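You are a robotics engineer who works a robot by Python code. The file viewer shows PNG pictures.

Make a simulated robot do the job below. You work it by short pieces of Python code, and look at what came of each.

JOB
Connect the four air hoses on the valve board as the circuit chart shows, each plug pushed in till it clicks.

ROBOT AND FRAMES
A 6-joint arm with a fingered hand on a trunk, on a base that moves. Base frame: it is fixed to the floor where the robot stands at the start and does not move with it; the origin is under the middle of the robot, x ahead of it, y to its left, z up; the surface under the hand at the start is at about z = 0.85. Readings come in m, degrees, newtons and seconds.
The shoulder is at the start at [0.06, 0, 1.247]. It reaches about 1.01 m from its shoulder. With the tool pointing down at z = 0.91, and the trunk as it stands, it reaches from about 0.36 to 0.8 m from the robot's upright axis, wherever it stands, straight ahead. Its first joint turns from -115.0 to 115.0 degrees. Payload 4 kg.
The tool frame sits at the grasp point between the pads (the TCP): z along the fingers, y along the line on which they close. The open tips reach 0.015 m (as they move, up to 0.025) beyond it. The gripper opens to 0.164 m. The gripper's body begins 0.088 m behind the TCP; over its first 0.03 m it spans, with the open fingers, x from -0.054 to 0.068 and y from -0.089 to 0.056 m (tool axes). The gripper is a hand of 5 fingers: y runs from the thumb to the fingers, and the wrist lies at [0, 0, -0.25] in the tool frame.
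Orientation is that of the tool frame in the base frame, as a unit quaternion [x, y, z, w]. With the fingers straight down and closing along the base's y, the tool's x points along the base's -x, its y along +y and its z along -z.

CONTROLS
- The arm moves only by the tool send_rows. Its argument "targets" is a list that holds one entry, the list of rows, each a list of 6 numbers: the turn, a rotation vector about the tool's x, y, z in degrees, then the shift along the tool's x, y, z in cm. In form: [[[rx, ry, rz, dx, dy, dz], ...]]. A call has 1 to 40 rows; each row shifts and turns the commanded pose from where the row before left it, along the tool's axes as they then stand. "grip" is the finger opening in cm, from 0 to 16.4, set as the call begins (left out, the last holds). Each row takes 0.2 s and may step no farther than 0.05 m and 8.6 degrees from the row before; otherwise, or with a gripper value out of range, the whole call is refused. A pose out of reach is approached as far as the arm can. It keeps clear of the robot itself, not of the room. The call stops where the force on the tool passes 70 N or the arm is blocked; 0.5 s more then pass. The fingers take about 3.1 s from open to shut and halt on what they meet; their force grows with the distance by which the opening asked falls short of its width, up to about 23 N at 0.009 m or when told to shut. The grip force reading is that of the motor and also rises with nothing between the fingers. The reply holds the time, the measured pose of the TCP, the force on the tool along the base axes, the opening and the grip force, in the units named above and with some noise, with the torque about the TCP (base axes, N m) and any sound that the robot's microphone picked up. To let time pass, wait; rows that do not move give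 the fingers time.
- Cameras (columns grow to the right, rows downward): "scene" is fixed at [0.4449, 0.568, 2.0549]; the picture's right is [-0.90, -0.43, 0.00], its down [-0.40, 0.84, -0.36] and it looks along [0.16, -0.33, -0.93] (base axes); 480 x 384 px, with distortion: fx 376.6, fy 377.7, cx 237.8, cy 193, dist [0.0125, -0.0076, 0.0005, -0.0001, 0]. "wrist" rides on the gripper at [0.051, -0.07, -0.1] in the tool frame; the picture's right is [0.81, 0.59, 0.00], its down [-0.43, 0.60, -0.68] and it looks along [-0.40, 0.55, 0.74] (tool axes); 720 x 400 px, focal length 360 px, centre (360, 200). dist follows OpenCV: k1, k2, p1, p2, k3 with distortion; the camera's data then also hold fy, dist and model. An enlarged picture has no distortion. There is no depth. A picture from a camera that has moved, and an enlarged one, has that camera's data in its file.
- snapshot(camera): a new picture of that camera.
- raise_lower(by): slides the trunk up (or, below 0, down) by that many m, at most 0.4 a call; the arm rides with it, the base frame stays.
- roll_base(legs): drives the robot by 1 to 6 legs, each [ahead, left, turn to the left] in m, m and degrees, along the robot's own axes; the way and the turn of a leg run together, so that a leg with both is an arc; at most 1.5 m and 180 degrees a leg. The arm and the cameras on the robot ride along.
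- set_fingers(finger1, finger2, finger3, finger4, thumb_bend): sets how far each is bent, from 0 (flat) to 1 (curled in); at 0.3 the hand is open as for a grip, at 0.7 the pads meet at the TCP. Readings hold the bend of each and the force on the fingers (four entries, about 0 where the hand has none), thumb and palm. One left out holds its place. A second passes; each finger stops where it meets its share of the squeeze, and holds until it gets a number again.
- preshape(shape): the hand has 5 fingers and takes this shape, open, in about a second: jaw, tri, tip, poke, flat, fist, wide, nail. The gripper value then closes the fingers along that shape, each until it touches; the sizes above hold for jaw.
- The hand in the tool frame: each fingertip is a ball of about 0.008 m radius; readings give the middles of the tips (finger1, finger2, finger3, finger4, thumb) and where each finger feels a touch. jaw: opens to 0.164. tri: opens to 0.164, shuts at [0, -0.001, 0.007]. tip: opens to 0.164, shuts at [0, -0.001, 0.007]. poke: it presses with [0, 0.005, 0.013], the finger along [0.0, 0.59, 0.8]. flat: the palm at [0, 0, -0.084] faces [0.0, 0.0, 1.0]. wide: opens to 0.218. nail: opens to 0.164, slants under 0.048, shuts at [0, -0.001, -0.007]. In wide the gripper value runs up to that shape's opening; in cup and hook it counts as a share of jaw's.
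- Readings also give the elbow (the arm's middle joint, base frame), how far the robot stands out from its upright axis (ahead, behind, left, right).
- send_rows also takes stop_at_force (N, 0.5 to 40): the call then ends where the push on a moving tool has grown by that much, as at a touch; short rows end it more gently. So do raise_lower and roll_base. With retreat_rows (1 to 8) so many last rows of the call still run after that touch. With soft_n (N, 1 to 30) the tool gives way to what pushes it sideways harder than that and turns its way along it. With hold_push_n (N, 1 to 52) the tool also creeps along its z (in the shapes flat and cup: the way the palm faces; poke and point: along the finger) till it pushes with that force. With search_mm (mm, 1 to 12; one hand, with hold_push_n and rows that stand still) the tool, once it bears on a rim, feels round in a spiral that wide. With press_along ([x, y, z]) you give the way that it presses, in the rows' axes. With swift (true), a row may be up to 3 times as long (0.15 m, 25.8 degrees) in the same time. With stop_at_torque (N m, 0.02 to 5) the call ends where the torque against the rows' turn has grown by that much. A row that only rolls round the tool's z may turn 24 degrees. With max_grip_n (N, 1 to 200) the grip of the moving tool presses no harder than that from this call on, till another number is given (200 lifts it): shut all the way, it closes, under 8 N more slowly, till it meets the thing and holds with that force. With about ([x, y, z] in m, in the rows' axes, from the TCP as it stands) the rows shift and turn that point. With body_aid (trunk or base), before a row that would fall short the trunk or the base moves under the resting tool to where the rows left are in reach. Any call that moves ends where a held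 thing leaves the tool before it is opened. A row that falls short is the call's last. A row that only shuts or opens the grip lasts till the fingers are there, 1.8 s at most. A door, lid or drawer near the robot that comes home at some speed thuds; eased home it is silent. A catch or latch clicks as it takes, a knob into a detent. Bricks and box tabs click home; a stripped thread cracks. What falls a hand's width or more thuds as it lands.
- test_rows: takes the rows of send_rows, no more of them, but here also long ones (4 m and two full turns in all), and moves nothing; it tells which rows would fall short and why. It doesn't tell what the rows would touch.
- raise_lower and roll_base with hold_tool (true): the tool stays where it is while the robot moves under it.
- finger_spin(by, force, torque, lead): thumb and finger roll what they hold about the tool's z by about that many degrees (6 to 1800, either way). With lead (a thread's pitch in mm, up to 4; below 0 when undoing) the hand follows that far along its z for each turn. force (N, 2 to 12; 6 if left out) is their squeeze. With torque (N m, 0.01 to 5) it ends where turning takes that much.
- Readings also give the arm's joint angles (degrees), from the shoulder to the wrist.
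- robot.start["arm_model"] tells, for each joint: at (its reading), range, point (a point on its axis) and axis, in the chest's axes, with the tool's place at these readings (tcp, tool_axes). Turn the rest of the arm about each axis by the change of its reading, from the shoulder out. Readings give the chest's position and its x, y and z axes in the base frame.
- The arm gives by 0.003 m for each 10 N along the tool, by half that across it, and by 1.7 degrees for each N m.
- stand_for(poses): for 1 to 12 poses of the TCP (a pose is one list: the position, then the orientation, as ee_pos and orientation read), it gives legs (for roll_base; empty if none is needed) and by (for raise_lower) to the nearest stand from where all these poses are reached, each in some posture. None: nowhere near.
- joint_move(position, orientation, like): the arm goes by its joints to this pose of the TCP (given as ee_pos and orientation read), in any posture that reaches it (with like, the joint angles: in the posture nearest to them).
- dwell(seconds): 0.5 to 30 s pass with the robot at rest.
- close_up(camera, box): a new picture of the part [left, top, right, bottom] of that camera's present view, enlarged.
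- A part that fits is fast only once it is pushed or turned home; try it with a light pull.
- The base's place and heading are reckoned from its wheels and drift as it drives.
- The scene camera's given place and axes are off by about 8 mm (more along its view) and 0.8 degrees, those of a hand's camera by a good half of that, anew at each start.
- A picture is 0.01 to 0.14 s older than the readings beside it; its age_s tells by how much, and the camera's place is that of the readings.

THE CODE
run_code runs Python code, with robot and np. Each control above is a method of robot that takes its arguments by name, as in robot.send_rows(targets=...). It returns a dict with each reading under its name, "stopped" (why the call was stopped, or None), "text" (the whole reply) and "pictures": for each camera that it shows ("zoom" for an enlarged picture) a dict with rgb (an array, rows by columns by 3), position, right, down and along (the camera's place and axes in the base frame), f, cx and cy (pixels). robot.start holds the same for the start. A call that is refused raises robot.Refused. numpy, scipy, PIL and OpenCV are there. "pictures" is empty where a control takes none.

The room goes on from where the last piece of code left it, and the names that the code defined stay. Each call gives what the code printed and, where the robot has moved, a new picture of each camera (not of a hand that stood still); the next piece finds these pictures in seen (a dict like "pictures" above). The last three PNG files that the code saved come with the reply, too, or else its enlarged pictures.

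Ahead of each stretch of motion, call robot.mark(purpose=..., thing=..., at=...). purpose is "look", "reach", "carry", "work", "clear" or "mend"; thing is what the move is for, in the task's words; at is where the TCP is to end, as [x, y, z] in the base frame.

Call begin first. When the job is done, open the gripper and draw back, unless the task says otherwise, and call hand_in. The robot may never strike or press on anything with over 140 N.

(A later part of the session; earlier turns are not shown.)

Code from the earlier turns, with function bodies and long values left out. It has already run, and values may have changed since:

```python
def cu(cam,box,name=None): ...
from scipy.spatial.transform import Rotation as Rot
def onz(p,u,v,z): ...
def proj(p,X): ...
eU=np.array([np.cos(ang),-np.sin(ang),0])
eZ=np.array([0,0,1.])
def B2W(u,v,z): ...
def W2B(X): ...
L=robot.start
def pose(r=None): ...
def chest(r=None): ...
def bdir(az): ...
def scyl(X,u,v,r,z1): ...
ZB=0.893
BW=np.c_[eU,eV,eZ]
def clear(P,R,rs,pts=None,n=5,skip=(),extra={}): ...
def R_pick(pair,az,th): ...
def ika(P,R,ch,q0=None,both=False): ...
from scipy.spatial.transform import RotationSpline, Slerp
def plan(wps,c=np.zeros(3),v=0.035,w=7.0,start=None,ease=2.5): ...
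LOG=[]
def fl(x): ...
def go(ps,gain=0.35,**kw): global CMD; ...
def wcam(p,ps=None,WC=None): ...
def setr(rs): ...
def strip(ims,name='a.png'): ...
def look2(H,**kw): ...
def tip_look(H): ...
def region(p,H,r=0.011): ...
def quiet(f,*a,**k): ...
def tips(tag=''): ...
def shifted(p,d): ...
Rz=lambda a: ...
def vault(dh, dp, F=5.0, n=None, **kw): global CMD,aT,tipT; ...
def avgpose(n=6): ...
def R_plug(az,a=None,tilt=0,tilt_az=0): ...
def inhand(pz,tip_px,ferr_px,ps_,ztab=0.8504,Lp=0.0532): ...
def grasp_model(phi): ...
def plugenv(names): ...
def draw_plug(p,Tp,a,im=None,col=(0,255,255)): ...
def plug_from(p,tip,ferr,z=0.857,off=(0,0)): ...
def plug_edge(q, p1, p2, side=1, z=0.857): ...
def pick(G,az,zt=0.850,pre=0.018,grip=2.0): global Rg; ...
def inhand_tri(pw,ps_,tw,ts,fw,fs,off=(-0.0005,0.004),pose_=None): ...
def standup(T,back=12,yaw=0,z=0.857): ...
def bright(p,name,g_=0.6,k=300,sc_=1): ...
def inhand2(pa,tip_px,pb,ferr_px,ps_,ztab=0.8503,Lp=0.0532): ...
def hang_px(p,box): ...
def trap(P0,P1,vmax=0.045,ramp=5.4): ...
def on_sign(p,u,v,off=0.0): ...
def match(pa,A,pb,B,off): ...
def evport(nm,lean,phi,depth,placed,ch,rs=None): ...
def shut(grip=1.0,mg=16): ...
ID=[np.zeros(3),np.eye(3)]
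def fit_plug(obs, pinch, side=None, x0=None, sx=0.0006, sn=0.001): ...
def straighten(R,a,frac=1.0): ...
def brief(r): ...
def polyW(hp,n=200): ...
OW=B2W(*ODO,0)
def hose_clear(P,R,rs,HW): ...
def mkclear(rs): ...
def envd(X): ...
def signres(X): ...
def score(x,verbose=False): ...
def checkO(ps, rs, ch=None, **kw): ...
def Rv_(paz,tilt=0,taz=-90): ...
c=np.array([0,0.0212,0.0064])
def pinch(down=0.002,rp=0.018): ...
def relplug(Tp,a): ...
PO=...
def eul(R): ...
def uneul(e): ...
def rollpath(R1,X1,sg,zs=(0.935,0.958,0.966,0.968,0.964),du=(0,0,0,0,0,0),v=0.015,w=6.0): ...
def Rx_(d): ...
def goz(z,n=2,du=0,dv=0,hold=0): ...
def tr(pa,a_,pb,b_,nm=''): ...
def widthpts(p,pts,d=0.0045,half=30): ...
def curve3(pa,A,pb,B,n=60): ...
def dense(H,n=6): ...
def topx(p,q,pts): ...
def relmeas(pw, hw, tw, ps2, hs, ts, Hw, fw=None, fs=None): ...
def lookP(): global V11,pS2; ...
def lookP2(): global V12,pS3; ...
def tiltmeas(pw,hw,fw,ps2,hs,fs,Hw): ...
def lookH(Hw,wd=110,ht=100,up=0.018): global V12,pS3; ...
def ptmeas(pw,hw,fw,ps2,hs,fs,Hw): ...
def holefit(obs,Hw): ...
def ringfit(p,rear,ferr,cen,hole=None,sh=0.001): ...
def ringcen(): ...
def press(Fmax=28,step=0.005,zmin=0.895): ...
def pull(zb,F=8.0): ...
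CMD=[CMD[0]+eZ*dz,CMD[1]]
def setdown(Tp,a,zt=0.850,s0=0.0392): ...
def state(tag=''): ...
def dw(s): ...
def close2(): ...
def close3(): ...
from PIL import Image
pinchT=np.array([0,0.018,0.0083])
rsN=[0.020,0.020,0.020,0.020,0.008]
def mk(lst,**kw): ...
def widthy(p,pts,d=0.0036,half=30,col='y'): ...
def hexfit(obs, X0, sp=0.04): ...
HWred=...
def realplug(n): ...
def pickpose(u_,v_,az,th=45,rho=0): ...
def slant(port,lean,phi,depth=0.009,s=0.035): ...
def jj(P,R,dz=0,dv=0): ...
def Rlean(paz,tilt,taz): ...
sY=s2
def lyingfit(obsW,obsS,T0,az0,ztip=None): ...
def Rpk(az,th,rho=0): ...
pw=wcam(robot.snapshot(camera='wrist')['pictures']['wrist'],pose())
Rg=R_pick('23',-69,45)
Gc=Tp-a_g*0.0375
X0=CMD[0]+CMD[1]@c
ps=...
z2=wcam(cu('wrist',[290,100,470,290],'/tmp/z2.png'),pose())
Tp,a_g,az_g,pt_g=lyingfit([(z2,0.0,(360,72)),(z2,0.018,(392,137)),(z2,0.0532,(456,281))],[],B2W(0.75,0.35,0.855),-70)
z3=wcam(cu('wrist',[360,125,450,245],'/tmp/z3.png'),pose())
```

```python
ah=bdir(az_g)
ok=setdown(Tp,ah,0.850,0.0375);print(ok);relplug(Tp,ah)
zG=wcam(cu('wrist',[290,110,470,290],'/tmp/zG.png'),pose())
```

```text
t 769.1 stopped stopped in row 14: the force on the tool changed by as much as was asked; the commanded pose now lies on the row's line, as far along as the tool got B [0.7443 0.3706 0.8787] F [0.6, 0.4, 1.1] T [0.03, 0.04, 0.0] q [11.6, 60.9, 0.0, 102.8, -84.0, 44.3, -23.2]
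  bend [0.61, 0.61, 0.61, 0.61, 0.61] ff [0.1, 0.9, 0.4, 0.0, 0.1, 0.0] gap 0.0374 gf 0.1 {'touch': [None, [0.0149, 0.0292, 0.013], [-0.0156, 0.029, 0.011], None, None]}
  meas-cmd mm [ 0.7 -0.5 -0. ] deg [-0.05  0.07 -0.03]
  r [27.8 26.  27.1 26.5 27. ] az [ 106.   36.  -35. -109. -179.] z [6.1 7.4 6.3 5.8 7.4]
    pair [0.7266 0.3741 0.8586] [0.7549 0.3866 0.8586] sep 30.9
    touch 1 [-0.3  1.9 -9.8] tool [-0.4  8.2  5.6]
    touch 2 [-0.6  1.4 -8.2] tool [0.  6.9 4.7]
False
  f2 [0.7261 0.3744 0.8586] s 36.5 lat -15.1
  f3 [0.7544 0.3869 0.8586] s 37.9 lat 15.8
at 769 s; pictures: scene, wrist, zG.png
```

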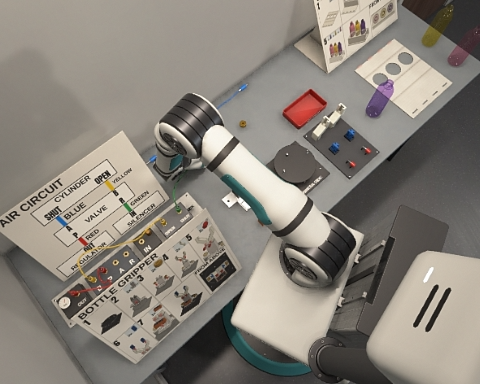

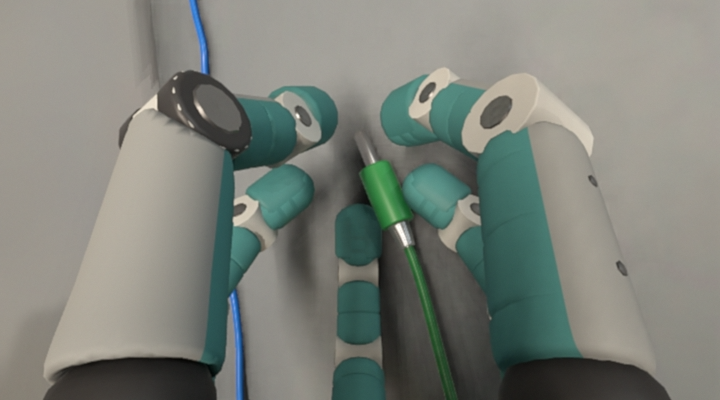

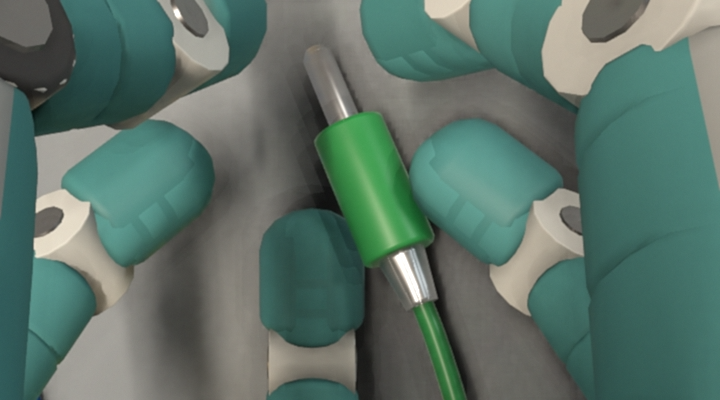

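```python
close2();close3();print(L['touch'])
zG=wcam(cu('wrist',[290,110,470,290],'/tmp/zG.png'),pose())
if min(L['finger forces'][1:3])>=3.5:
    robot.mark(purpose='carry',thing='green hose, second plug: to silencer port IN',at=[float(x) for x in B2W(0.61,0.75,0.93)])
    r=quiet(go,[(CMD[0]+eZ*z_,CMD[1]) for z_ in (0.001,0.0025,0.0045,0.0065,0.008,0.008,0.008)],gain=0);state('lift');print(L['touch'])
    if min(L['finger forces'][1:3])>=4.5:
        setr([None]*4+[0.007]);state()
    pzA=cu('wrist',[315,100,435,167],'/tmp/zA.png');pzB=cu('wrist',[335,190,455,257],'/tmp/zB.png')
```

```text
2.8 t 770.4 r [22.8 22.1 22.3 22.2 21.9] az [ 41. -40.] sep 28.6 [0.1, 1.6, 3.0, 0.0, 0.1] gf 0.0 z 0.875 Fz 2.9
dwell t 771.9 r [22.8 21.3 22.8 22.2 21.9] az [ 36. -36.] sep 25.8 [0.1, 3.9, 4.0, 0.0, 0.1] gf 0.0 z 0.8764 Fz 3.2
2.4 t 773.6 r [19.3 21.3 21.7 19.3 19.4] az [ 36. -38.] sep 25.7 [0.0, 4.4, 3.7, 0.0, 0.0] gf 0.1 z 0.8761 Fz 3.4
dwell t 774.7 r [19.3 21.3 21.7 19.3 19.4] az [ 36. -38.] sep 25.7 [0.1, 5.5, 5.4, 0.0, 0.0] gf 0.0 z 0.8747 Fz 2.6
[None, [0.0071, 0.018, 0.0074], [-0.0093, 0.02, 0.0084], None, None]
lift t 776.3 r [19.3 21.3 21.7 19.3 19.4] az [ 36. -38.] sep 25.7 [0.0, 6.2, 6.4, 0.0, 0.0] gf 0.1 z 0.8825 Fz -0.7
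[None, [0.0072, 0.0178, 0.007], [-0.0074, 0.0168, 0.0063], None, None]
t 777.2 stopped None B [0.7446 0.3706 0.8825] F [0.5, -0.6, 0.4] T [0.01, 0.02, -0.01] q [11.7, 60.3, 0.0, 103.3, -84.0, 44.3, -23.3]
  bend [0.64, 0.64, 0.64, 0.64, 0.7] ff [0.0, 6.6, 6.5, 0.0, 0.0, 0.0] gap 0.0039 gf 6.8 {'touch': [None, [0.0068, 0.0165, 0.0072], [-0.0076, 0.0172, 0.0074], None, None]}
  r [19.3 21.5 21.7 19.3  8.2] az [ 109.   34.  -38. -108.  176.] z [6.1 6.3 7.4 7.5 6.8]
 t 777.2 r [19.3 21.5 21.7 19.3  8.2] az [ 34. -38.] sep 25.3 [0.0, 6.6, 6.5, 0.0, 0.0] gf 6.8 z 0.8825 Fz 0.4
at 777 s; pictures: scene, wrist, zG.png, zA.png, zB.png
```

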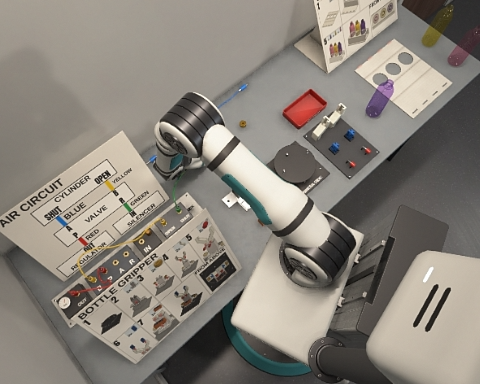

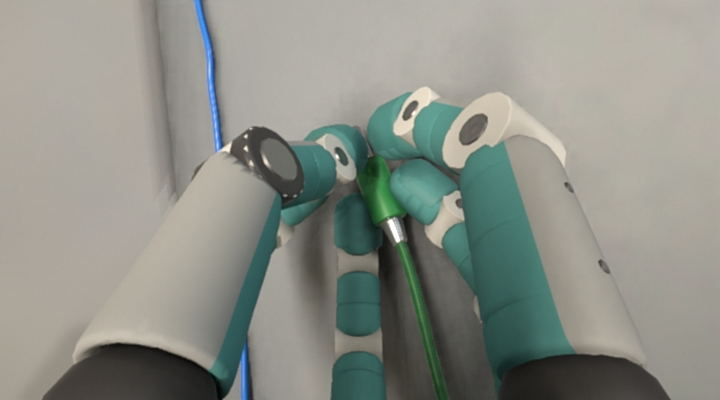

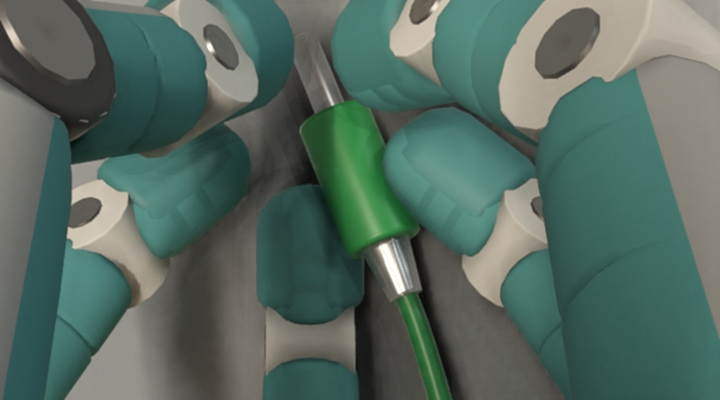

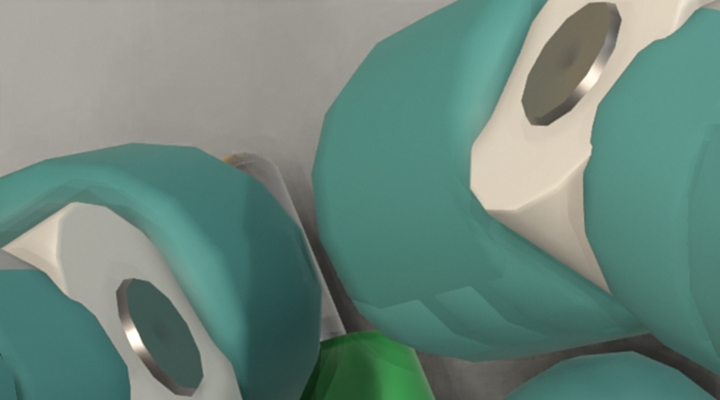

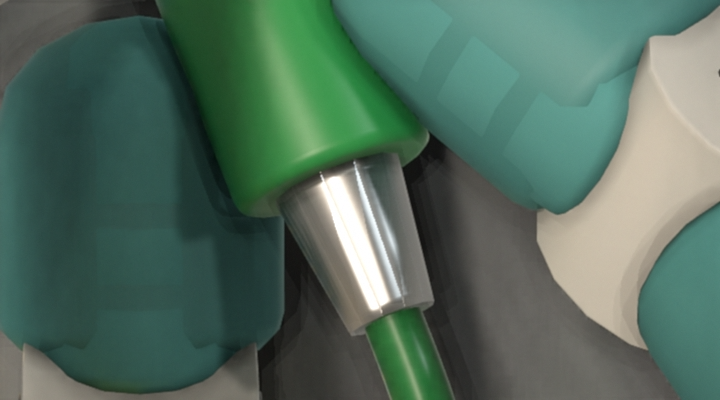

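```python
tipT,aT=fit_plug([(pzA,0.0,(236,176)),(pzB,0.0435,(335,179)),(pzB,0.0532,(392,318))],pinchT,side=0.004)
HI_=B2W(*PO['IN'],ZB)
exG=plugenv(['OPEN','P','B','OUT']);exG['plugSHUT']=lambda X:scyl(X,0.611,0.578,0.007,0.945)
for lean in (75,80,85,90):
    R=R_plug(lean+180);P=HI_-eZ*0.009-R@tipT;s=ika(P,R,chest(),both=True)
    print(lean,np.round(eul(R)),clear(P-OW,R,rsN,[p-OW for p in s[1]],skip=('table',),extra=exG,n=4),jj(P,R))
Rend=R_plug(265);e1=eul(Rend);e0=eul(CMD[1]);print(e0,e1)
lst=[((0.735,0.388,0.905),(-69,136,-88)),((0.695,0.435,0.975),(-73,145,-65)),((0.64,0.515,1.025),(-80,155,-15)),((0.60,0.61,1.04),(-88,156,38)),((0.585,0.675,1.03),(e1[0],150,70))]
ps=mk(lst,v=0.016,w=6.5);checkO(ps,rsN,extra=exG)
```

```text
tip [-0.8 -4.2 34.3] a [ 0.0502 -0.6914  0.7207] phi 43.8 res [-0.9 -3.1  1.7  2.9  0.2 -0.2 -4.1  1.9 -3.5] s 34.0
75 [-111.  136.   86.] [(-10, 'air', 'cam'), (-1, 'blocks', 'f5tip'), (20, 'cone', 'f2tip'), (23, 'plugP', 'palm')] [-23, 74, 62, -17, 86, 159]
80 [-106.  136.   86.] [(-1, 'blocks', 'f5tip'), (1, 'air', 'cam'), (19, 'plugP', 'palm'), (21, 'cone', 'f2tip')] [-24, 73, 64, -19, 84, 157]
85 [-101.  136.   86.] [(-1, 'blocks', 'f5tip'), (11, 'air', 'cam'), (17, 'plugP', 'f5prox'), (22, 'cone', 'f2tip')] [-25, 72, 67, -22, 81, 155]
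90 [-96. 136.  86.] [(-1, 'blocks', 'f5tip'), (11, 'plugP', 'f5prox'), (23, 'air', 'cam'), (23, 'cone', 'f2tip')] [-27, 70, 70, -24, 79, 153]
[-69.015  134.9835 -90.0188] [-100.7503  136.1128   85.849 ]
36 rows; qmin [-21.  27. 101. -84.  41. -25.] qmax [ 12.  60. 123. -19.  65. 136.] maxstep [2. 3. 3. 3. 2. 7.] end [-21.  41. 101. -19.  65. 136.] 
    [(14, 'table', 'f2tip', 0), (15, 'bsign', 'cam', 19), (27, 'rib1', 'cam', 19), (45, 'air', 'wrist', 0), (73, 'plugSHUT', 'f1tip', 21)]
at 777 s; pictures: none, as the robot has not moved
```

```python
tipT,aT=fit_plug([(pzA,0.0,(236,176)),(pzB,0.0435,(335,179)),(pzB,0.0532,(392,318))],pinchT,side=-0.031)
q=wcam(pzB,ID);Image.fromarray(draw_plug(q,tipT,aT)).save('/tmp/fit.png')
for lean in (75,80,85,90,95):
    R=R_plug(lean+180);P=HI_-eZ*0.009-R@tipT;s=ika(P,R,chest(),both=True)
    print(lean,np.round(eul(R)),clear(P-OW,R,rsN,[p-OW for p in s[1]],skip=('table',),extra=exG,n=4),jj(P,R))
```

```text
tip [-1.3 -3.1 34.9] a [-0.0059 -0.5784  0.8158] phi 35.3 res [ 0.3  0.1  0.7  0.7 -0.3 -1.1 -1.8 -1.9  0.5] s 33.9
75 [-104.  145.   91.] [(2, 'blocks', 'f5tip'), (13, 'air', 'cam'), (17, 'cone', 'f2tip'), (37, 'plugP', 'f5prox')] [-23, 65, 75, -18, 72, 161]
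80 [-99. 145.  91.] [(2, 'blocks', 'f5tip'), (19, 'cone', 'f2tip'), (23, 'air', 'cam'), (31, 'plugP', 'f5prox')] [-24, 64, 77, -20, 70, 159]
85 [-94. 145.  91.] [(2, 'blocks', 'f5tip'), (20, 'cone', 'f2tip'), (27, 'plugP', 'f5prox'), (34, 'air', 'cam')] [-25, 63, 80, -23, 68, 157]
90 [-89. 145.  91.] [(2, 'blocks', 'f5tip'), (21, 'cone', 'f2tip'), (25, 'plugP', 'f5prox'), (41, 'air', 'f1prox')] [-26, 62, 82, -25, 66, 155]
95 [-84. 145.  91.] [(2, 'blocks', 'f5tip'), (22, 'cone', 'f2tip'), (25, 'plugP', 'f5prox'), (43, 'plugB', 'cam')] [-27, 61, 84, -28, 63, 153]
at 777 s; pictures: fit.png
```

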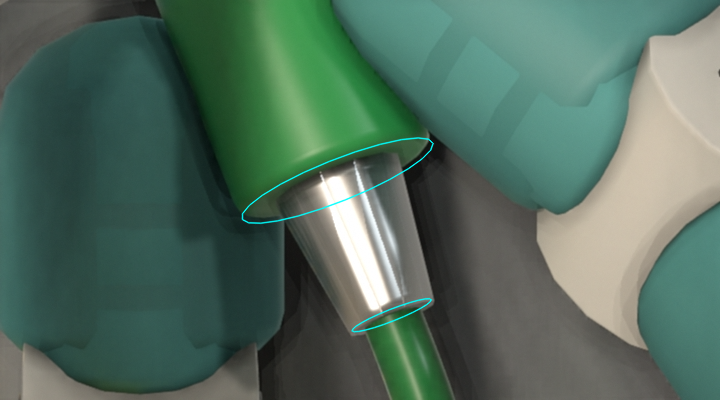

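```python
Rend=R_plug(265);e1=eul(Rend)
lst=[((0.735,0.388,0.905),(-69,136,-88)),((0.70,0.435,0.975),(-73,145,-65)),((0.655,0.515,1.025),(-80,155,-15)),((0.612,0.61,1.04),(-88,156,38)),((0.588,0.685,1.03),(e1[0],150,74))]
ps=mk(lst,v=0.016,w=6.5);checkO(ps,rsN,extra=exG)
r=go(ps);state()
pw=wcam(robot.snapshot(camera='wrist')['pictures']['wrist'],pose());Image.fromarray(pw['rgb']).resize((1440,800),Image.LANCZOS).save('/tmp/w1.png')
s2=cu('scene',[90,170,210,266],'/tmp/s2.png');Image.fromarray(s2['rgb']).resize((960,768),Image.LANCZOS).save('/tmp/s2.png')
```

```text
35 rows; qmin [-23.  28. 101. -84.  41. -25.] qmax [ 12.  60. 121. -21.  64. 137.] maxstep [2. 3. 3. 3. 2. 8.] end [-23.  40. 101. -21.  64. 137.] 
    [(14, 'table', 'f2tip', 0), (29, 'bsign', 'cam', 19), (42, 'rib1', 'cam', 18), (45, 'air', 'wrist', 0), (73, 'plugSHUT', 'f1tip', 21)]
t 785.2 stopped None B [0.5853 0.7046 1.0276] F [0.6, -0.1, -0.7] T [0.01, -0.01, -0.01] q [-22.5, 40.3, 0.0, 101.4, -21.6, 63.3, 136.7]
  bend [0.64, 0.64, 0.64, 0.64, 0.7] ff [0.1, 6.5, 6.6, 0.0, 0.0, 0.0] gap 0.0039 gf 6.4 {'touch': [None, [0.0073, 0.0158, 0.0069], [-0.0068, 0.0174, 0.0078], None, None]}
  meas-cmd mm [ 0.8  0.2 -0.9] deg [-0.01  0.12  0.3 ]
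 t 785.2 r [19.3 21.5 21.7 19.3  8.2] az [ 34. -38.] sep 25.3 [0.1, 6.5, 6.6, 0.0, 0.0] gf 6.4 z 1.0276 Fz -0.7
at 785 s; pictures: scene, wrist, w1.png, s2.png
```

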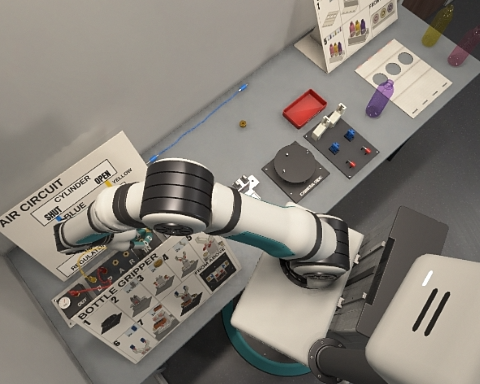

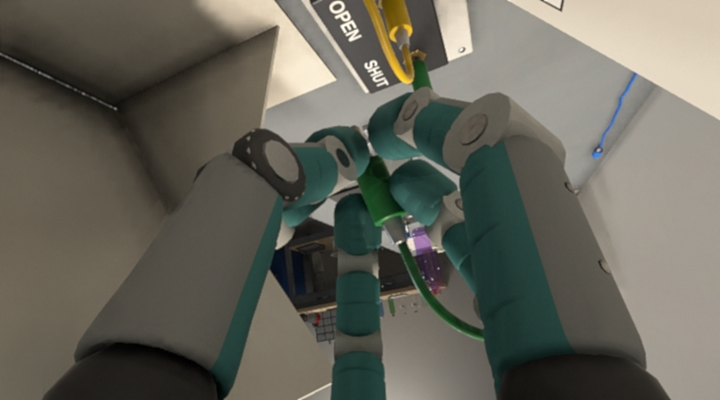

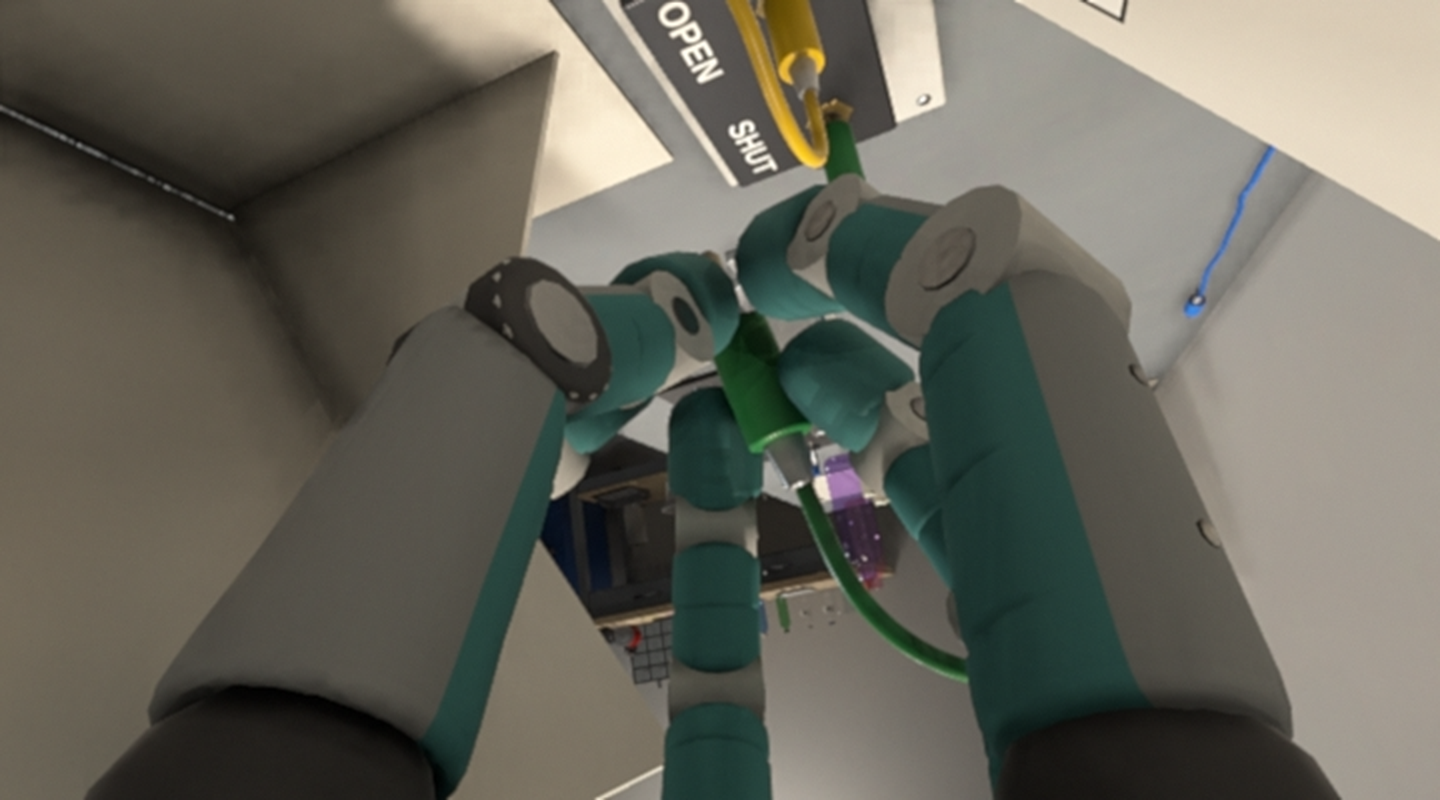

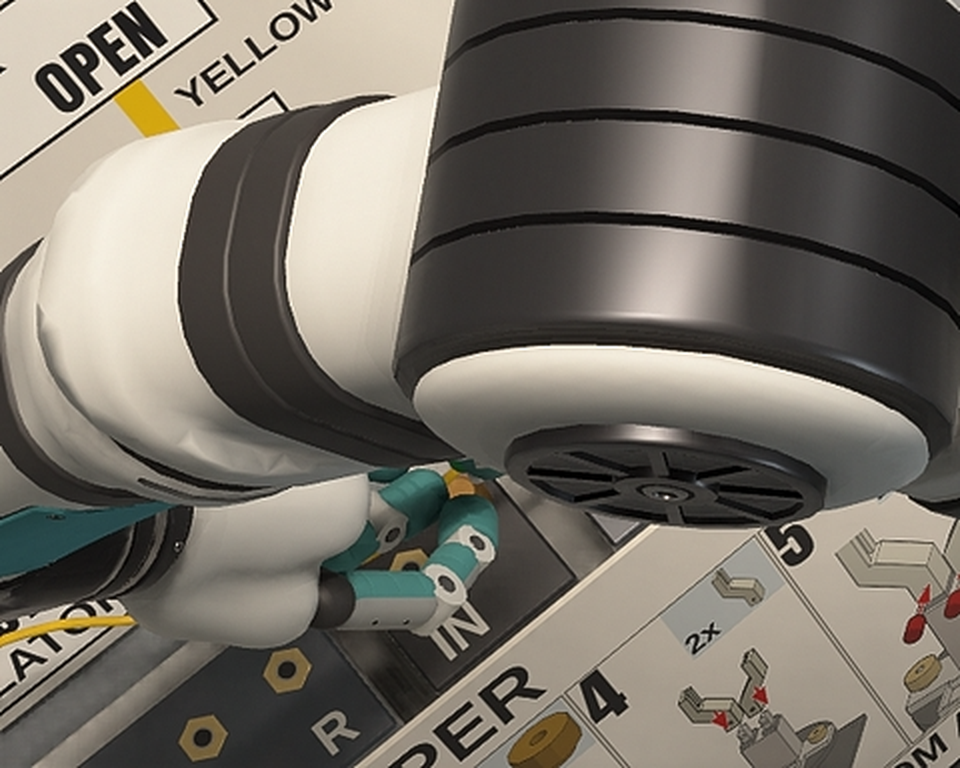

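```python
sYo=dict(sY);sYo['position']=np.array(sY['position'])+OW
SY=np.array([(733,180),(722,172),(690,190),(640,240),(600,285),(560,305),(490,320),(430,342),(330,352),(260,380),(230,420),(245,490),(293,528)])/2
y1=curve3(pw,np.array([(810,95),(818,150),(795,140),(765,70),(738,0)])/2,sYo,SY[:7])
widthy(pw,np.array([(795,140),(780,108),(765,70),(750,32),(740,6)])/2,half=8)
rr=[x for x in LOG if abs(x['t']-701.9)<0.05][0];p702=wcam(pw,pose(rr))
y2=curve3(p702,[(310,210),(345,200),(397,202)],sYo,SY[3:11]);y3=curve3(p702,[(400,165),(372,135),(355,100)],sYo,SY[9:])
print(W2B(onz(pw,834/2,112/2,ZB)))
```

```text
[405.   47.5] [364.  88.] [0.6083 0.6454 0.9296] 0.0
[409.  75.] [361.  86.] [0.606 0.647 0.949] 0.8
[397.5  70. ] [366.  90.] [0.601  0.6455 0.9424] 0.0
[382.5  35. ] [328. 112.] [0.6036 0.6895 0.9545] 0.0
[369.   0.] [317. 124.] [0.6037 0.7049 0.9486] 0.0
[398.  70.] 6.8 0.211 [0.6022 0.6548 0.9494]
[390.  54.] 8.2 0.174 [0.6045 0.6889 0.9654]
[382.  35.] 1.2 1.177 [ 0.5192 -0.0482  0.2905]
[375.  16.] 8.5 0.175 [0.6038 0.6995 0.9525]
[370.   3.] 8.2 0.183 [0.6026 0.6982 0.9432]
(310, 210) [231. 165.] [0.6467 0.7986 0.8972] 0.0
(345, 200) [197. 173.] [0.6606 0.8283 0.9037] 0.0
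(397, 202) [146. 184.] [0.673  0.8698 0.9351] 0.1
(400, 165) [120. 233.] [0.636  0.9103 0.9652] 0.0
(372, 135) [131. 252.] [0.6166 0.9136 0.9591] 0.0
(355, 100) [145. 263.] [0.6076 0.914  0.9349] 0.1
[0.6107 0.5864 0.893 ]
at 785 s; pictures: none, as the robot has not moved
```

```python
pzA=cu('wrist',[315,100,435,167],'/tmp/zA.png');pzB=cu('wrist',[335,190,455,257],'/tmp/zB.png')
HWy=dense(np.array([B2W(*x) for x in [(0.608,0.646,0.93),(0.606,0.65,0.95),(0.604,0.689,0.956),(0.604,0.705,0.949),(0.61,0.735,0.931),(0.622,0.758,0.917),(0.647,0.80,0.897),(0.66,0.828,0.904),(0.673,0.87,0.935),(0.66,0.90,0.96),(0.636,0.91,0.965),(0.617,0.9136,0.959),(0.6076,0.914,0.935)]]))
```

```text
at 785 s; pictures: zA.png, zB.png
```

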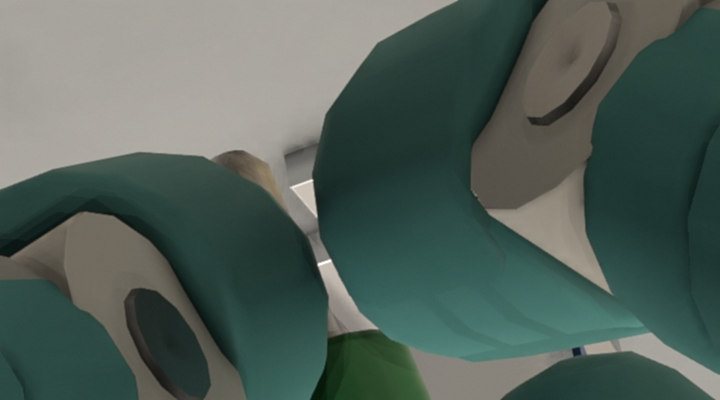

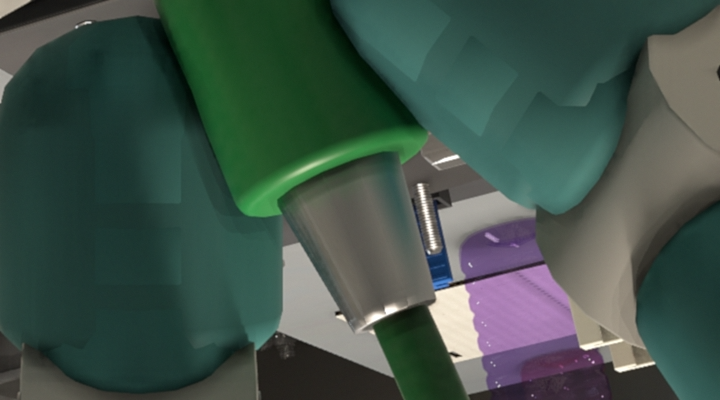

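```python
tipT,aT=fit_plug([(pzA,0.0,(229,173)),(pzB,0.0435,(335,178)),(pzB,0.0532,(395,316))],pinchT,side=-0.029)
Rend=R_plug(265);HI_=B2W(0.608,0.735,ZB)
ps=plan([(B2W(0.578,0.725,0.965),Rend),(B2W(0.574,0.735,0.915),Rend),(B2W(0.583,0.735,0.9015),Rend),(HI_+eZ*0.0075,Rend)],tipT,v=0.009,w=4)
checkO(ps,rsN,extra=exG);print([(float(a),b) for a,b in [hose_clear(p,r_,rsN,HWy) for p,r_ in ps]]);print([float(hose_clear(p,r_,rsN,HWred)[0]) for p,r_ in ps])
r=go(ps,stop_at_force=3);state()
zH=wcam(cu('wrist',[300,75,408,135],'/tmp/zH.png'),pose())
s2=cu('scene',[110,205,180,261],'/tmp/s2.png');Image.fromarray(s2['rgb']).resize((960,768),Image.LANCZOS).save('/tmp/s2.png')
```

```text
tip [-1.4 -3.8 34.5] a [-0.0102 -0.5943  0.8042] phi 36.5 res [ 0.2  0.2  0.9  0.6 -0.5 -1.  -1.8 -2.   0.6] s 34.0
19 rows; qmin [-28.  40.  80. -23.  63. 137.] qmax [-22.  62. 101. -22.  71. 159.] maxstep [1. 2. 2. 0. 1. 4.] end [-26.  62.  80. -23.  70. 157.] 
    [(18, 'blocks', 'f5tip', 16), (28, 'cone', 'f2tip', 16), (34, 'plugP', 'f5prox', 15), (40, 'air', 'cam', 18), (42, 'bsign', 'f4prox', 0)]
[(52.8, 'f1tip'), (52.0, 'f1tip'), (50.7, 'f1tip'), (48.9, 'f1tip'), (46.7, 'f1tip'), (44.0, 'f1tip'), (40.2, 'f1tip'), (35.2, 'f1tip'), (30.0, 'f1tip'), (24.8, 'f1tip'), (19.6, 'f1tip'), (14.9, 'f1tip'), (11.5, 'f1tip'), (6.9, 'f1tip'), (0.6, 'f1tip'), (-4.9, 'f1tip'), (-7.9, 'f1tip'), (-3.2, 'f1tip'), (-2.3, 'f5tip')]
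[94.6, 90.5, 85.1, 79.7, 73.6, 64.4, 55.7, 48.8, 41.8, 35.4, 30.0, 25.1, 20.0, 17.6, 16.1, 17.0, 19.9, 22.8, 24.3]
t 791.5 stopped None B [0.6106 0.7519 0.9305] F [0.6, -0.1, 0.1] T [0.01, -0.03, 0.0] q [-25.6, 61.8, 0.0, 80.3, -23.1, 69.5, 156.7]
  bend [0.64, 0.64, 0.64, 0.64, 0.7] ff [0.1, 6.6, 6.7, 0.1, 0.0, 0.0] gap 0.0039 gf 6.3 {'touch': [None, [0.0065, 0.0165, 0.0072], [-0.0065, 0.0172, 0.0067], None, None]}
  meas-cmd mm [ 0.1 -0.4 -0. ] deg [0.01 0.16 0.04]
 t 791.5 r [19.3 21.5 21.7 19.3  8.2] az [ 34. -38.] sep 25.3 [0.1, 6.6, 6.7, 0.1, 0.0] gf 6.3 z 0.9305 Fz 0.1
at 792 s; pictures: scene, wrist, zH.png, s2.png
```

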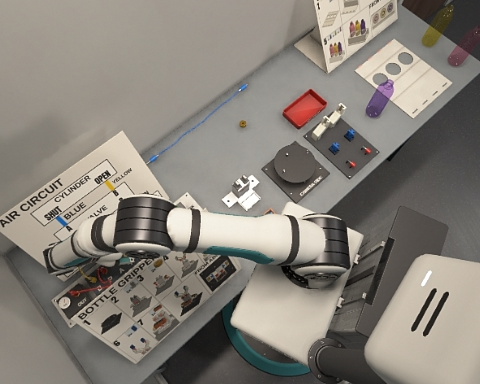

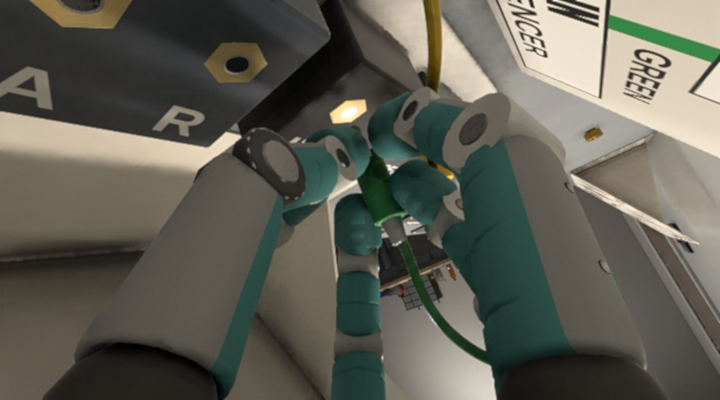

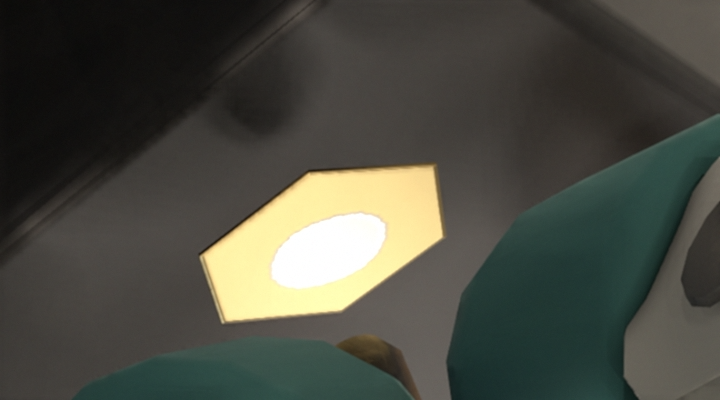

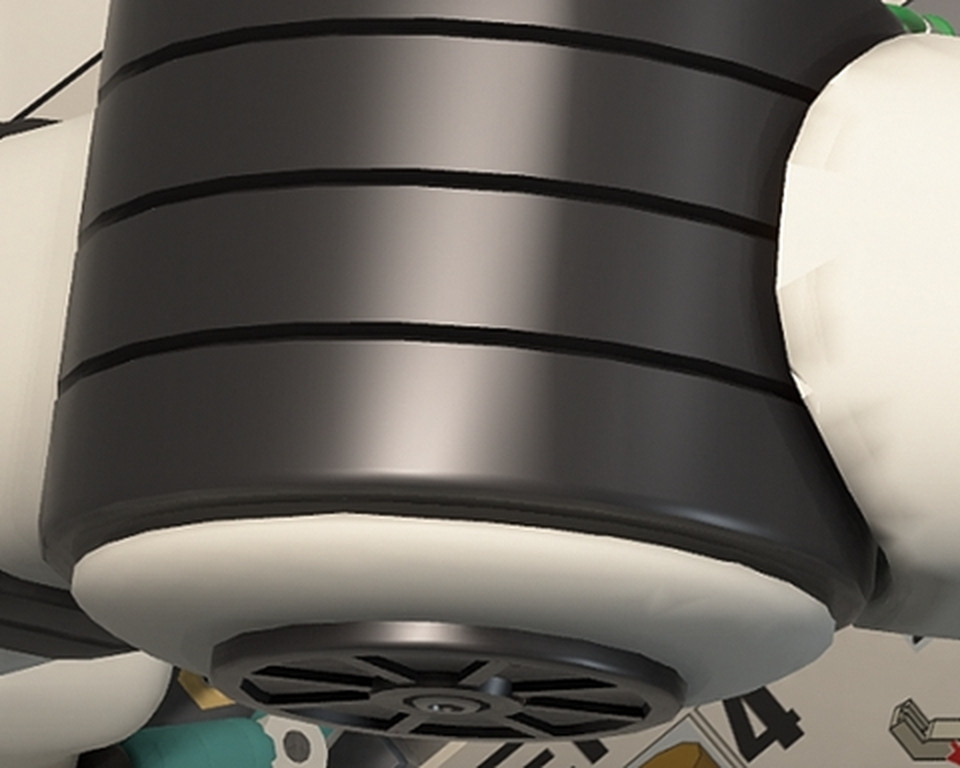

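```python
zR=wcam(cu('wrist',[190,35,290,90],'/tmp/zR.png'),pose())
pts={k:onz(sY,x/2,y/2,ZB) for k,(x,y) in dict(SHUT=(832.5,128),IN=(607,309),R=(515,383),A=(451,434)).items()}
print({k:W2B(v)[:2] for k,v in pts.items()})
zA=wcam(cu('wrist',[0,0,144,80],'/tmp/zA.png'),pose())
```

```text
{'SHUT': array([0.6107, 0.5781]), 'IN': array([0.6111, 0.7285]), 'R': array([0.6113, 0.7874]), 'A': array([0.6115, 0.8275])}
at 792 s; pictures: zR.png, zA.png
```

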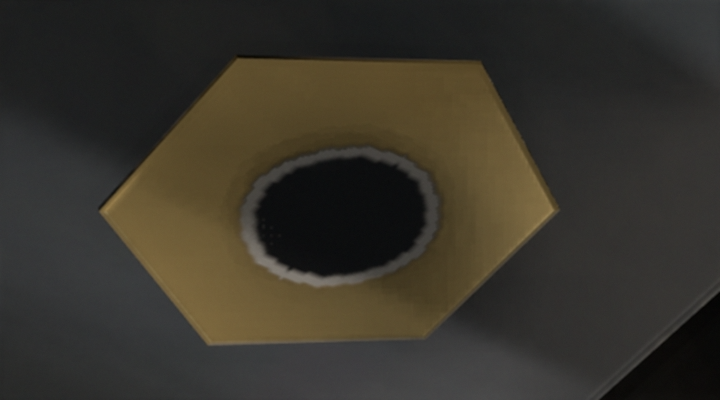

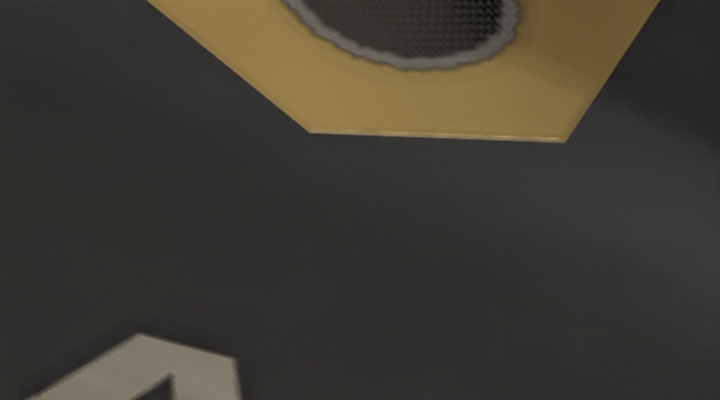

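```python
kR=0.0588/0.04;kA=0.0988/0.04
oI=[(zH,0,None,(329,250)),(zH,0,180,(222,323)),(zH,0,120,(200,256)),(zH,0,60,(309,171)),(zH,0,0,(437,164)),(zH,0,-60,(445,238)),(zH,0,-120,(343,311))]
oR=[(zR,kR,None,(340,217)),(zR,kR,180,(100,211)),(zR,kR,120,(237,58)),(zR,kR,60,(481,62)),(zR,kR,0,(559,210)),(zR,kR,-60,(427,339)),(zR,kR,-120,(209,345))]
oA=[(zA,kA,-120,(310,132)),(zA,kA,-60,(565,142))]
P_,R_=pose();Tw=P_+R_@tipT
for o in (oI,oI+oR,oI+oR+oA):
    Hf=hexfit(o,HI_);print('   tip-hole',(Tw-Hf)@BW*1000)
print((R_@aT)@BW,proj(zH,Tw))
```

```text
hole [0.6103 0.7366 0.8937] rot 0.26 rms 1.4
   tip-hole [-2.2904 -2.0826  6.814 ]
hole [0.606  0.7327 0.8904] rot -2.32 rms 89.13
   tip-hole [ 2.061   1.828  10.0491]
hole [0.6102 0.738  0.8952] rot 0.01 rms 99.02
   tip-hole [-2.1494 -3.4117  5.2908]
[-0.0028  0.0001 -1.    ] [354.5538 360.5827]
at 792 s; pictures: none, as the robot has not moved
```

```python
oR=[(zR,kR,None,(340,217)),(zR,kR,120,(100,211)),(zR,kR,60,(237,58)),(zR,kR,0,(481,62)),(zR,kR,-60,(559,210)),(zR,kR,-120,(427,339)),(zR,kR,180,(209,345))]
oA=[(zA,kA,180,(310,132)),(zA,kA,-120,(565,142))]
for o in (oI,oR,oI+oR,oI+oR+oA):
    Hf=hexfit(o,HI_);print('   tip-hole',(Tw-Hf)@BW*1000)
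```

```text
hole [0.6103 0.7366 0.8937] rot 0.26 rms 1.4
   tip-hole [-2.2904 -2.0826  6.814 ]
hole [0.6107 0.7366 0.894 ] rot 0.55 rms 1.86
   tip-hole [-2.6869 -2.0607  6.4666]
hole [0.6101 0.7361 0.8934] rot 0.4 rms 1.88
   tip-hole [-2.0367 -1.4986  7.1255]
hole [0.6096 0.7352 0.8926] rot 0.56 rms 3.63
   tip-hole [-1.5821 -0.6482  7.886 ]
at 792 s; pictures: none, as the robot has not moved
```

```python
robot.mark(purpose='carry',thing='green hose, second plug: into silencer port IN',at=[float(x) for x in CMD[0]-eZ*0.017])
z0=pose()[0][2]-0.0075
d0=B2W(0.0015,0.0005,0)
ps=[(CMD[0]+d0-eZ*z_,CMD[1]) for z_ in np.r_[0.002,0.004,0.0055,np.arange(0.0065,0.0126,0.001)]]
r=go(ps,stop_at_force=2.2);state();print('depth',(z0-pose()[0][2])*1000)
zH=wcam(cu('wrist',[315,95,405,145],'/tmp/zH.png'),pose());pzB=cu('wrist',[335,190,455,257],'/tmp/zB.png')
```

```text
t 793.6 stopped stopped in row 8: the force on the tool changed by as much as was asked; the commanded pose now lies on the row's line, as far along as the tool got B [0.6113 0.7526 0.9223] F [0.2, -0.1, 0.6] T [0.01, 0.02, -0.02] q [-25.6, 63.0, 0.0, 79.3, -23.2, 69.3, 156.8]
  bend [0.64, 0.64, 0.64, 0.64, 0.7] ff [0.1, 6.9, 6.8, 0.1, 0.0, 0.0] gap 0.0039 gf 7.0 {'touch': [None, [0.0059, 0.0166, 0.0073], [-0.0078, 0.0173, 0.0067], None, None]}
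  meas-cmd mm [-0.7 -0.1 -0. ] deg [-0.13  0.05 -0.1 ]
 t 793.6 r [19.3 21.5 21.7 19.3  8.2] az [ 34. -38.] sep 25.3 [0.1, 6.9, 6.8, 0.1, 0.0] gf 7.0 z 0.9223 Fz 0.6
depth 0.7000000000000339
at 794 s; pictures: scene, wrist, zH.png, zB.png
```

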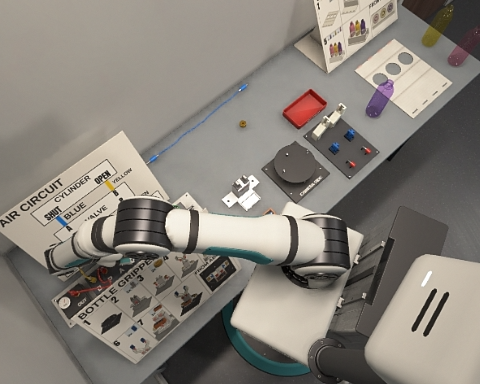

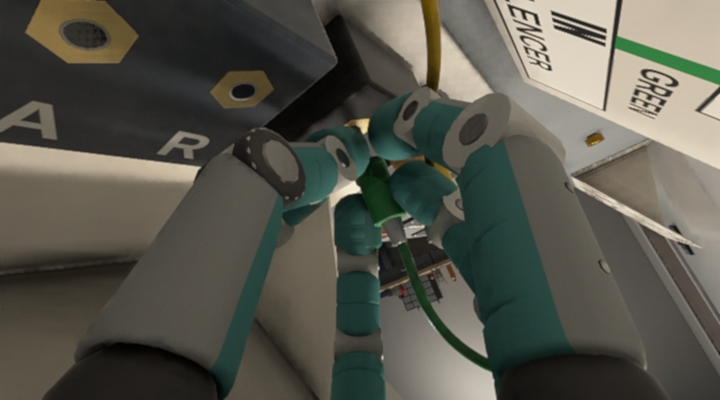

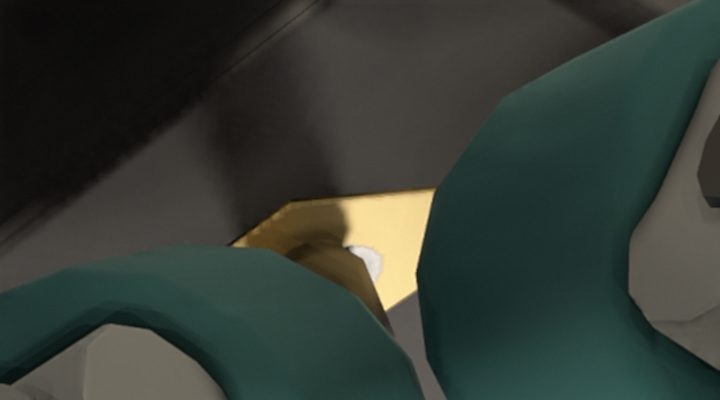

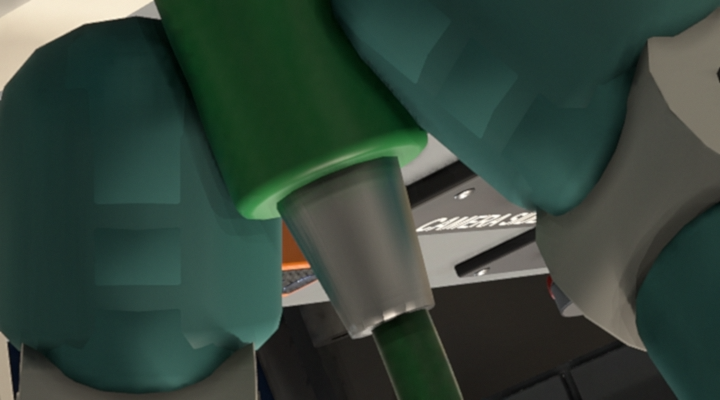

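```python
z0=pose()[0][2]-0.0002
d0=B2W(0.0,-0.0016,0)
ps=[(CMD[0]+d0*0.3+eZ*0.001,CMD[1]),(CMD[0]+d0+eZ*0.0008,CMD[1])]+[(CMD[0]+d0-eZ*z_,CMD[1]) for z_ in np.arange(0.000,0.0061,0.001)]
r=go(ps,stop_at_force=2.5,gain=0);state();print('depth',(z0-pose()[0][2])*1000)
zH=wcam(cu('wrist',[315,95,405,145],'/tmp/zH.png'),pose());pzB=cu('wrist',[335,190,455,257],'/tmp/zB.png')
```

```text
t 795.8 stopped None B [0.6122 0.752  0.9184] F [-0.9, -0.4, 0.8] T [-0.02, 0.04, -0.01] q [-25.4, 63.5, 0.0, 79.1, -23.3, 69.0, 156.8]
  bend [0.64, 0.64, 0.63, 0.64, 0.7] ff [0.0, 6.6, 7.4, 0.1, 0.1, 0.0] gap 0.0039 gf 7.7 {'touch': [None, [0.0058, 0.0158, 0.0071], [-0.0072, 0.0169, 0.0075], None, None]}
  meas-cmd mm [0.4 1.  2.1] deg [-0.1   0.14 -0.1 ]
 t 795.8 r [19.3 19.4 21.7 19.3  8.2] az [ 37. -38.] sep 25.0 [0.0, 6.6, 7.4, 0.1, 0.1] gf 7.7 z 0.9184 Fz 0.8
depth 3.7000000000000366
at 796 s; pictures: scene, wrist, zH.png, zB.png
```

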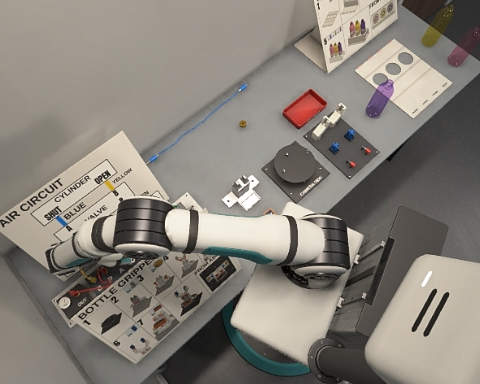

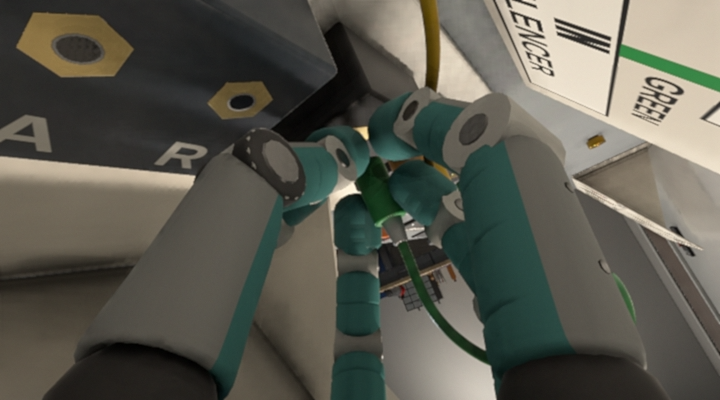

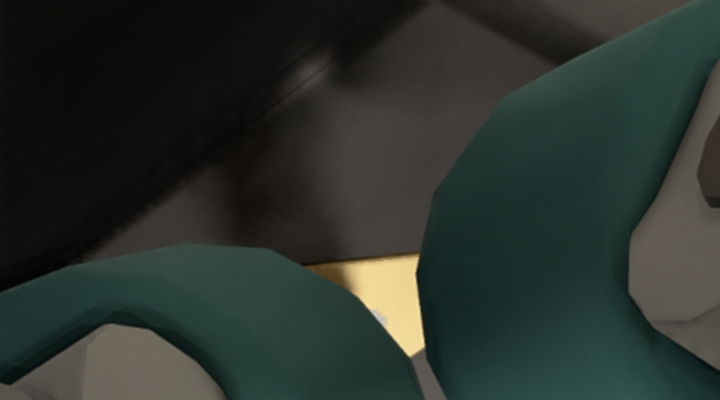

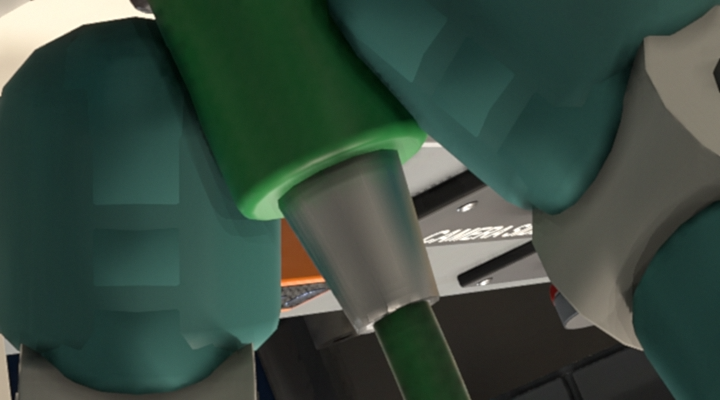

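```python
F=np.array(L['ft_force'])@BW;print(F)
d0=B2W(-0.0004,0,0)
ps=[(CMD[0]+d0-eZ*z_,CMD[1]) for z_ in (0.001,0.002,0.003,0.004,0.0048,0.0054)]
r=go(ps,stop_at_force=6,gain=0);state();print('depth',(z0-pose()[0][2])*1000,'cmd',(z0-CMD[0][2])*1000)
pzB=cu('wrist',[335,190,455,257],'/tmp/zB.png')
Xp=CMD[0]+CMD[1]@pinchT
Ru=Rv_(-92)
Rm=Slerp([0,1],Rot.from_matrix([CMD[1],Ru]))(0.15).as_matrix()
ps=plan([(Xp-eZ*0.0005,Rm),(Xp-eZ*0.001,Ru)],pinchT,v=0.01,w=3)
checkO(ps,rsN,extra=exG)
```

```text
[-0.6769 -0.7154  0.8   ]
t 797.3 stopped None B [0.6119 0.7506 0.912 ] F [-0.8, -0.4, 3.7] T [-0.05, 0.07, -0.03] q [-25.5, 64.4, 0.0, 78.5, -23.4, 68.9, 157.0]
  bend [0.64, 0.64, 0.63, 0.64, 0.7] ff [0.0, 6.6, 7.5, 0.1, 0.1, 0.0] gap 0.0039 gf 7.1 {'touch': [None, [0.0062, 0.0165, 0.0066], [-0.0067, 0.0172, 0.0067], None, None]}
  meas-cmd mm [ 0.5 -0.5  1.1] deg [-0.13  0.28 -0.03]
 t 797.3 r [19.3 21.1 21.7 19.3  8.2] az [ 33. -38.] sep 24.6 [0.0, 6.6, 7.5, 0.1, 0.1] gf 7.1 z 0.912 Fz 3.7
depth 10.099999999999998 cmd 11.190879958347665
15 rows; qmin [-26.  46.  78. -23.  27. 129.] qmax [-15.  64. 107.   0.  69. 157.] maxstep [1. 2. 3. 3. 3. 4.] end [-15.  46. 107.   0.  27. 129.] 
    [(-1, 'blocks', 'f5tip', 0), (17, 'cone', 'f2tip', 12), (26, 'plugP', 'f5prox', 0), (31, 'air', 'cam', 0), (42, 'table', 'f5tip', 0)]
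at 797 s; pictures: scene, wrist, zB.png
```

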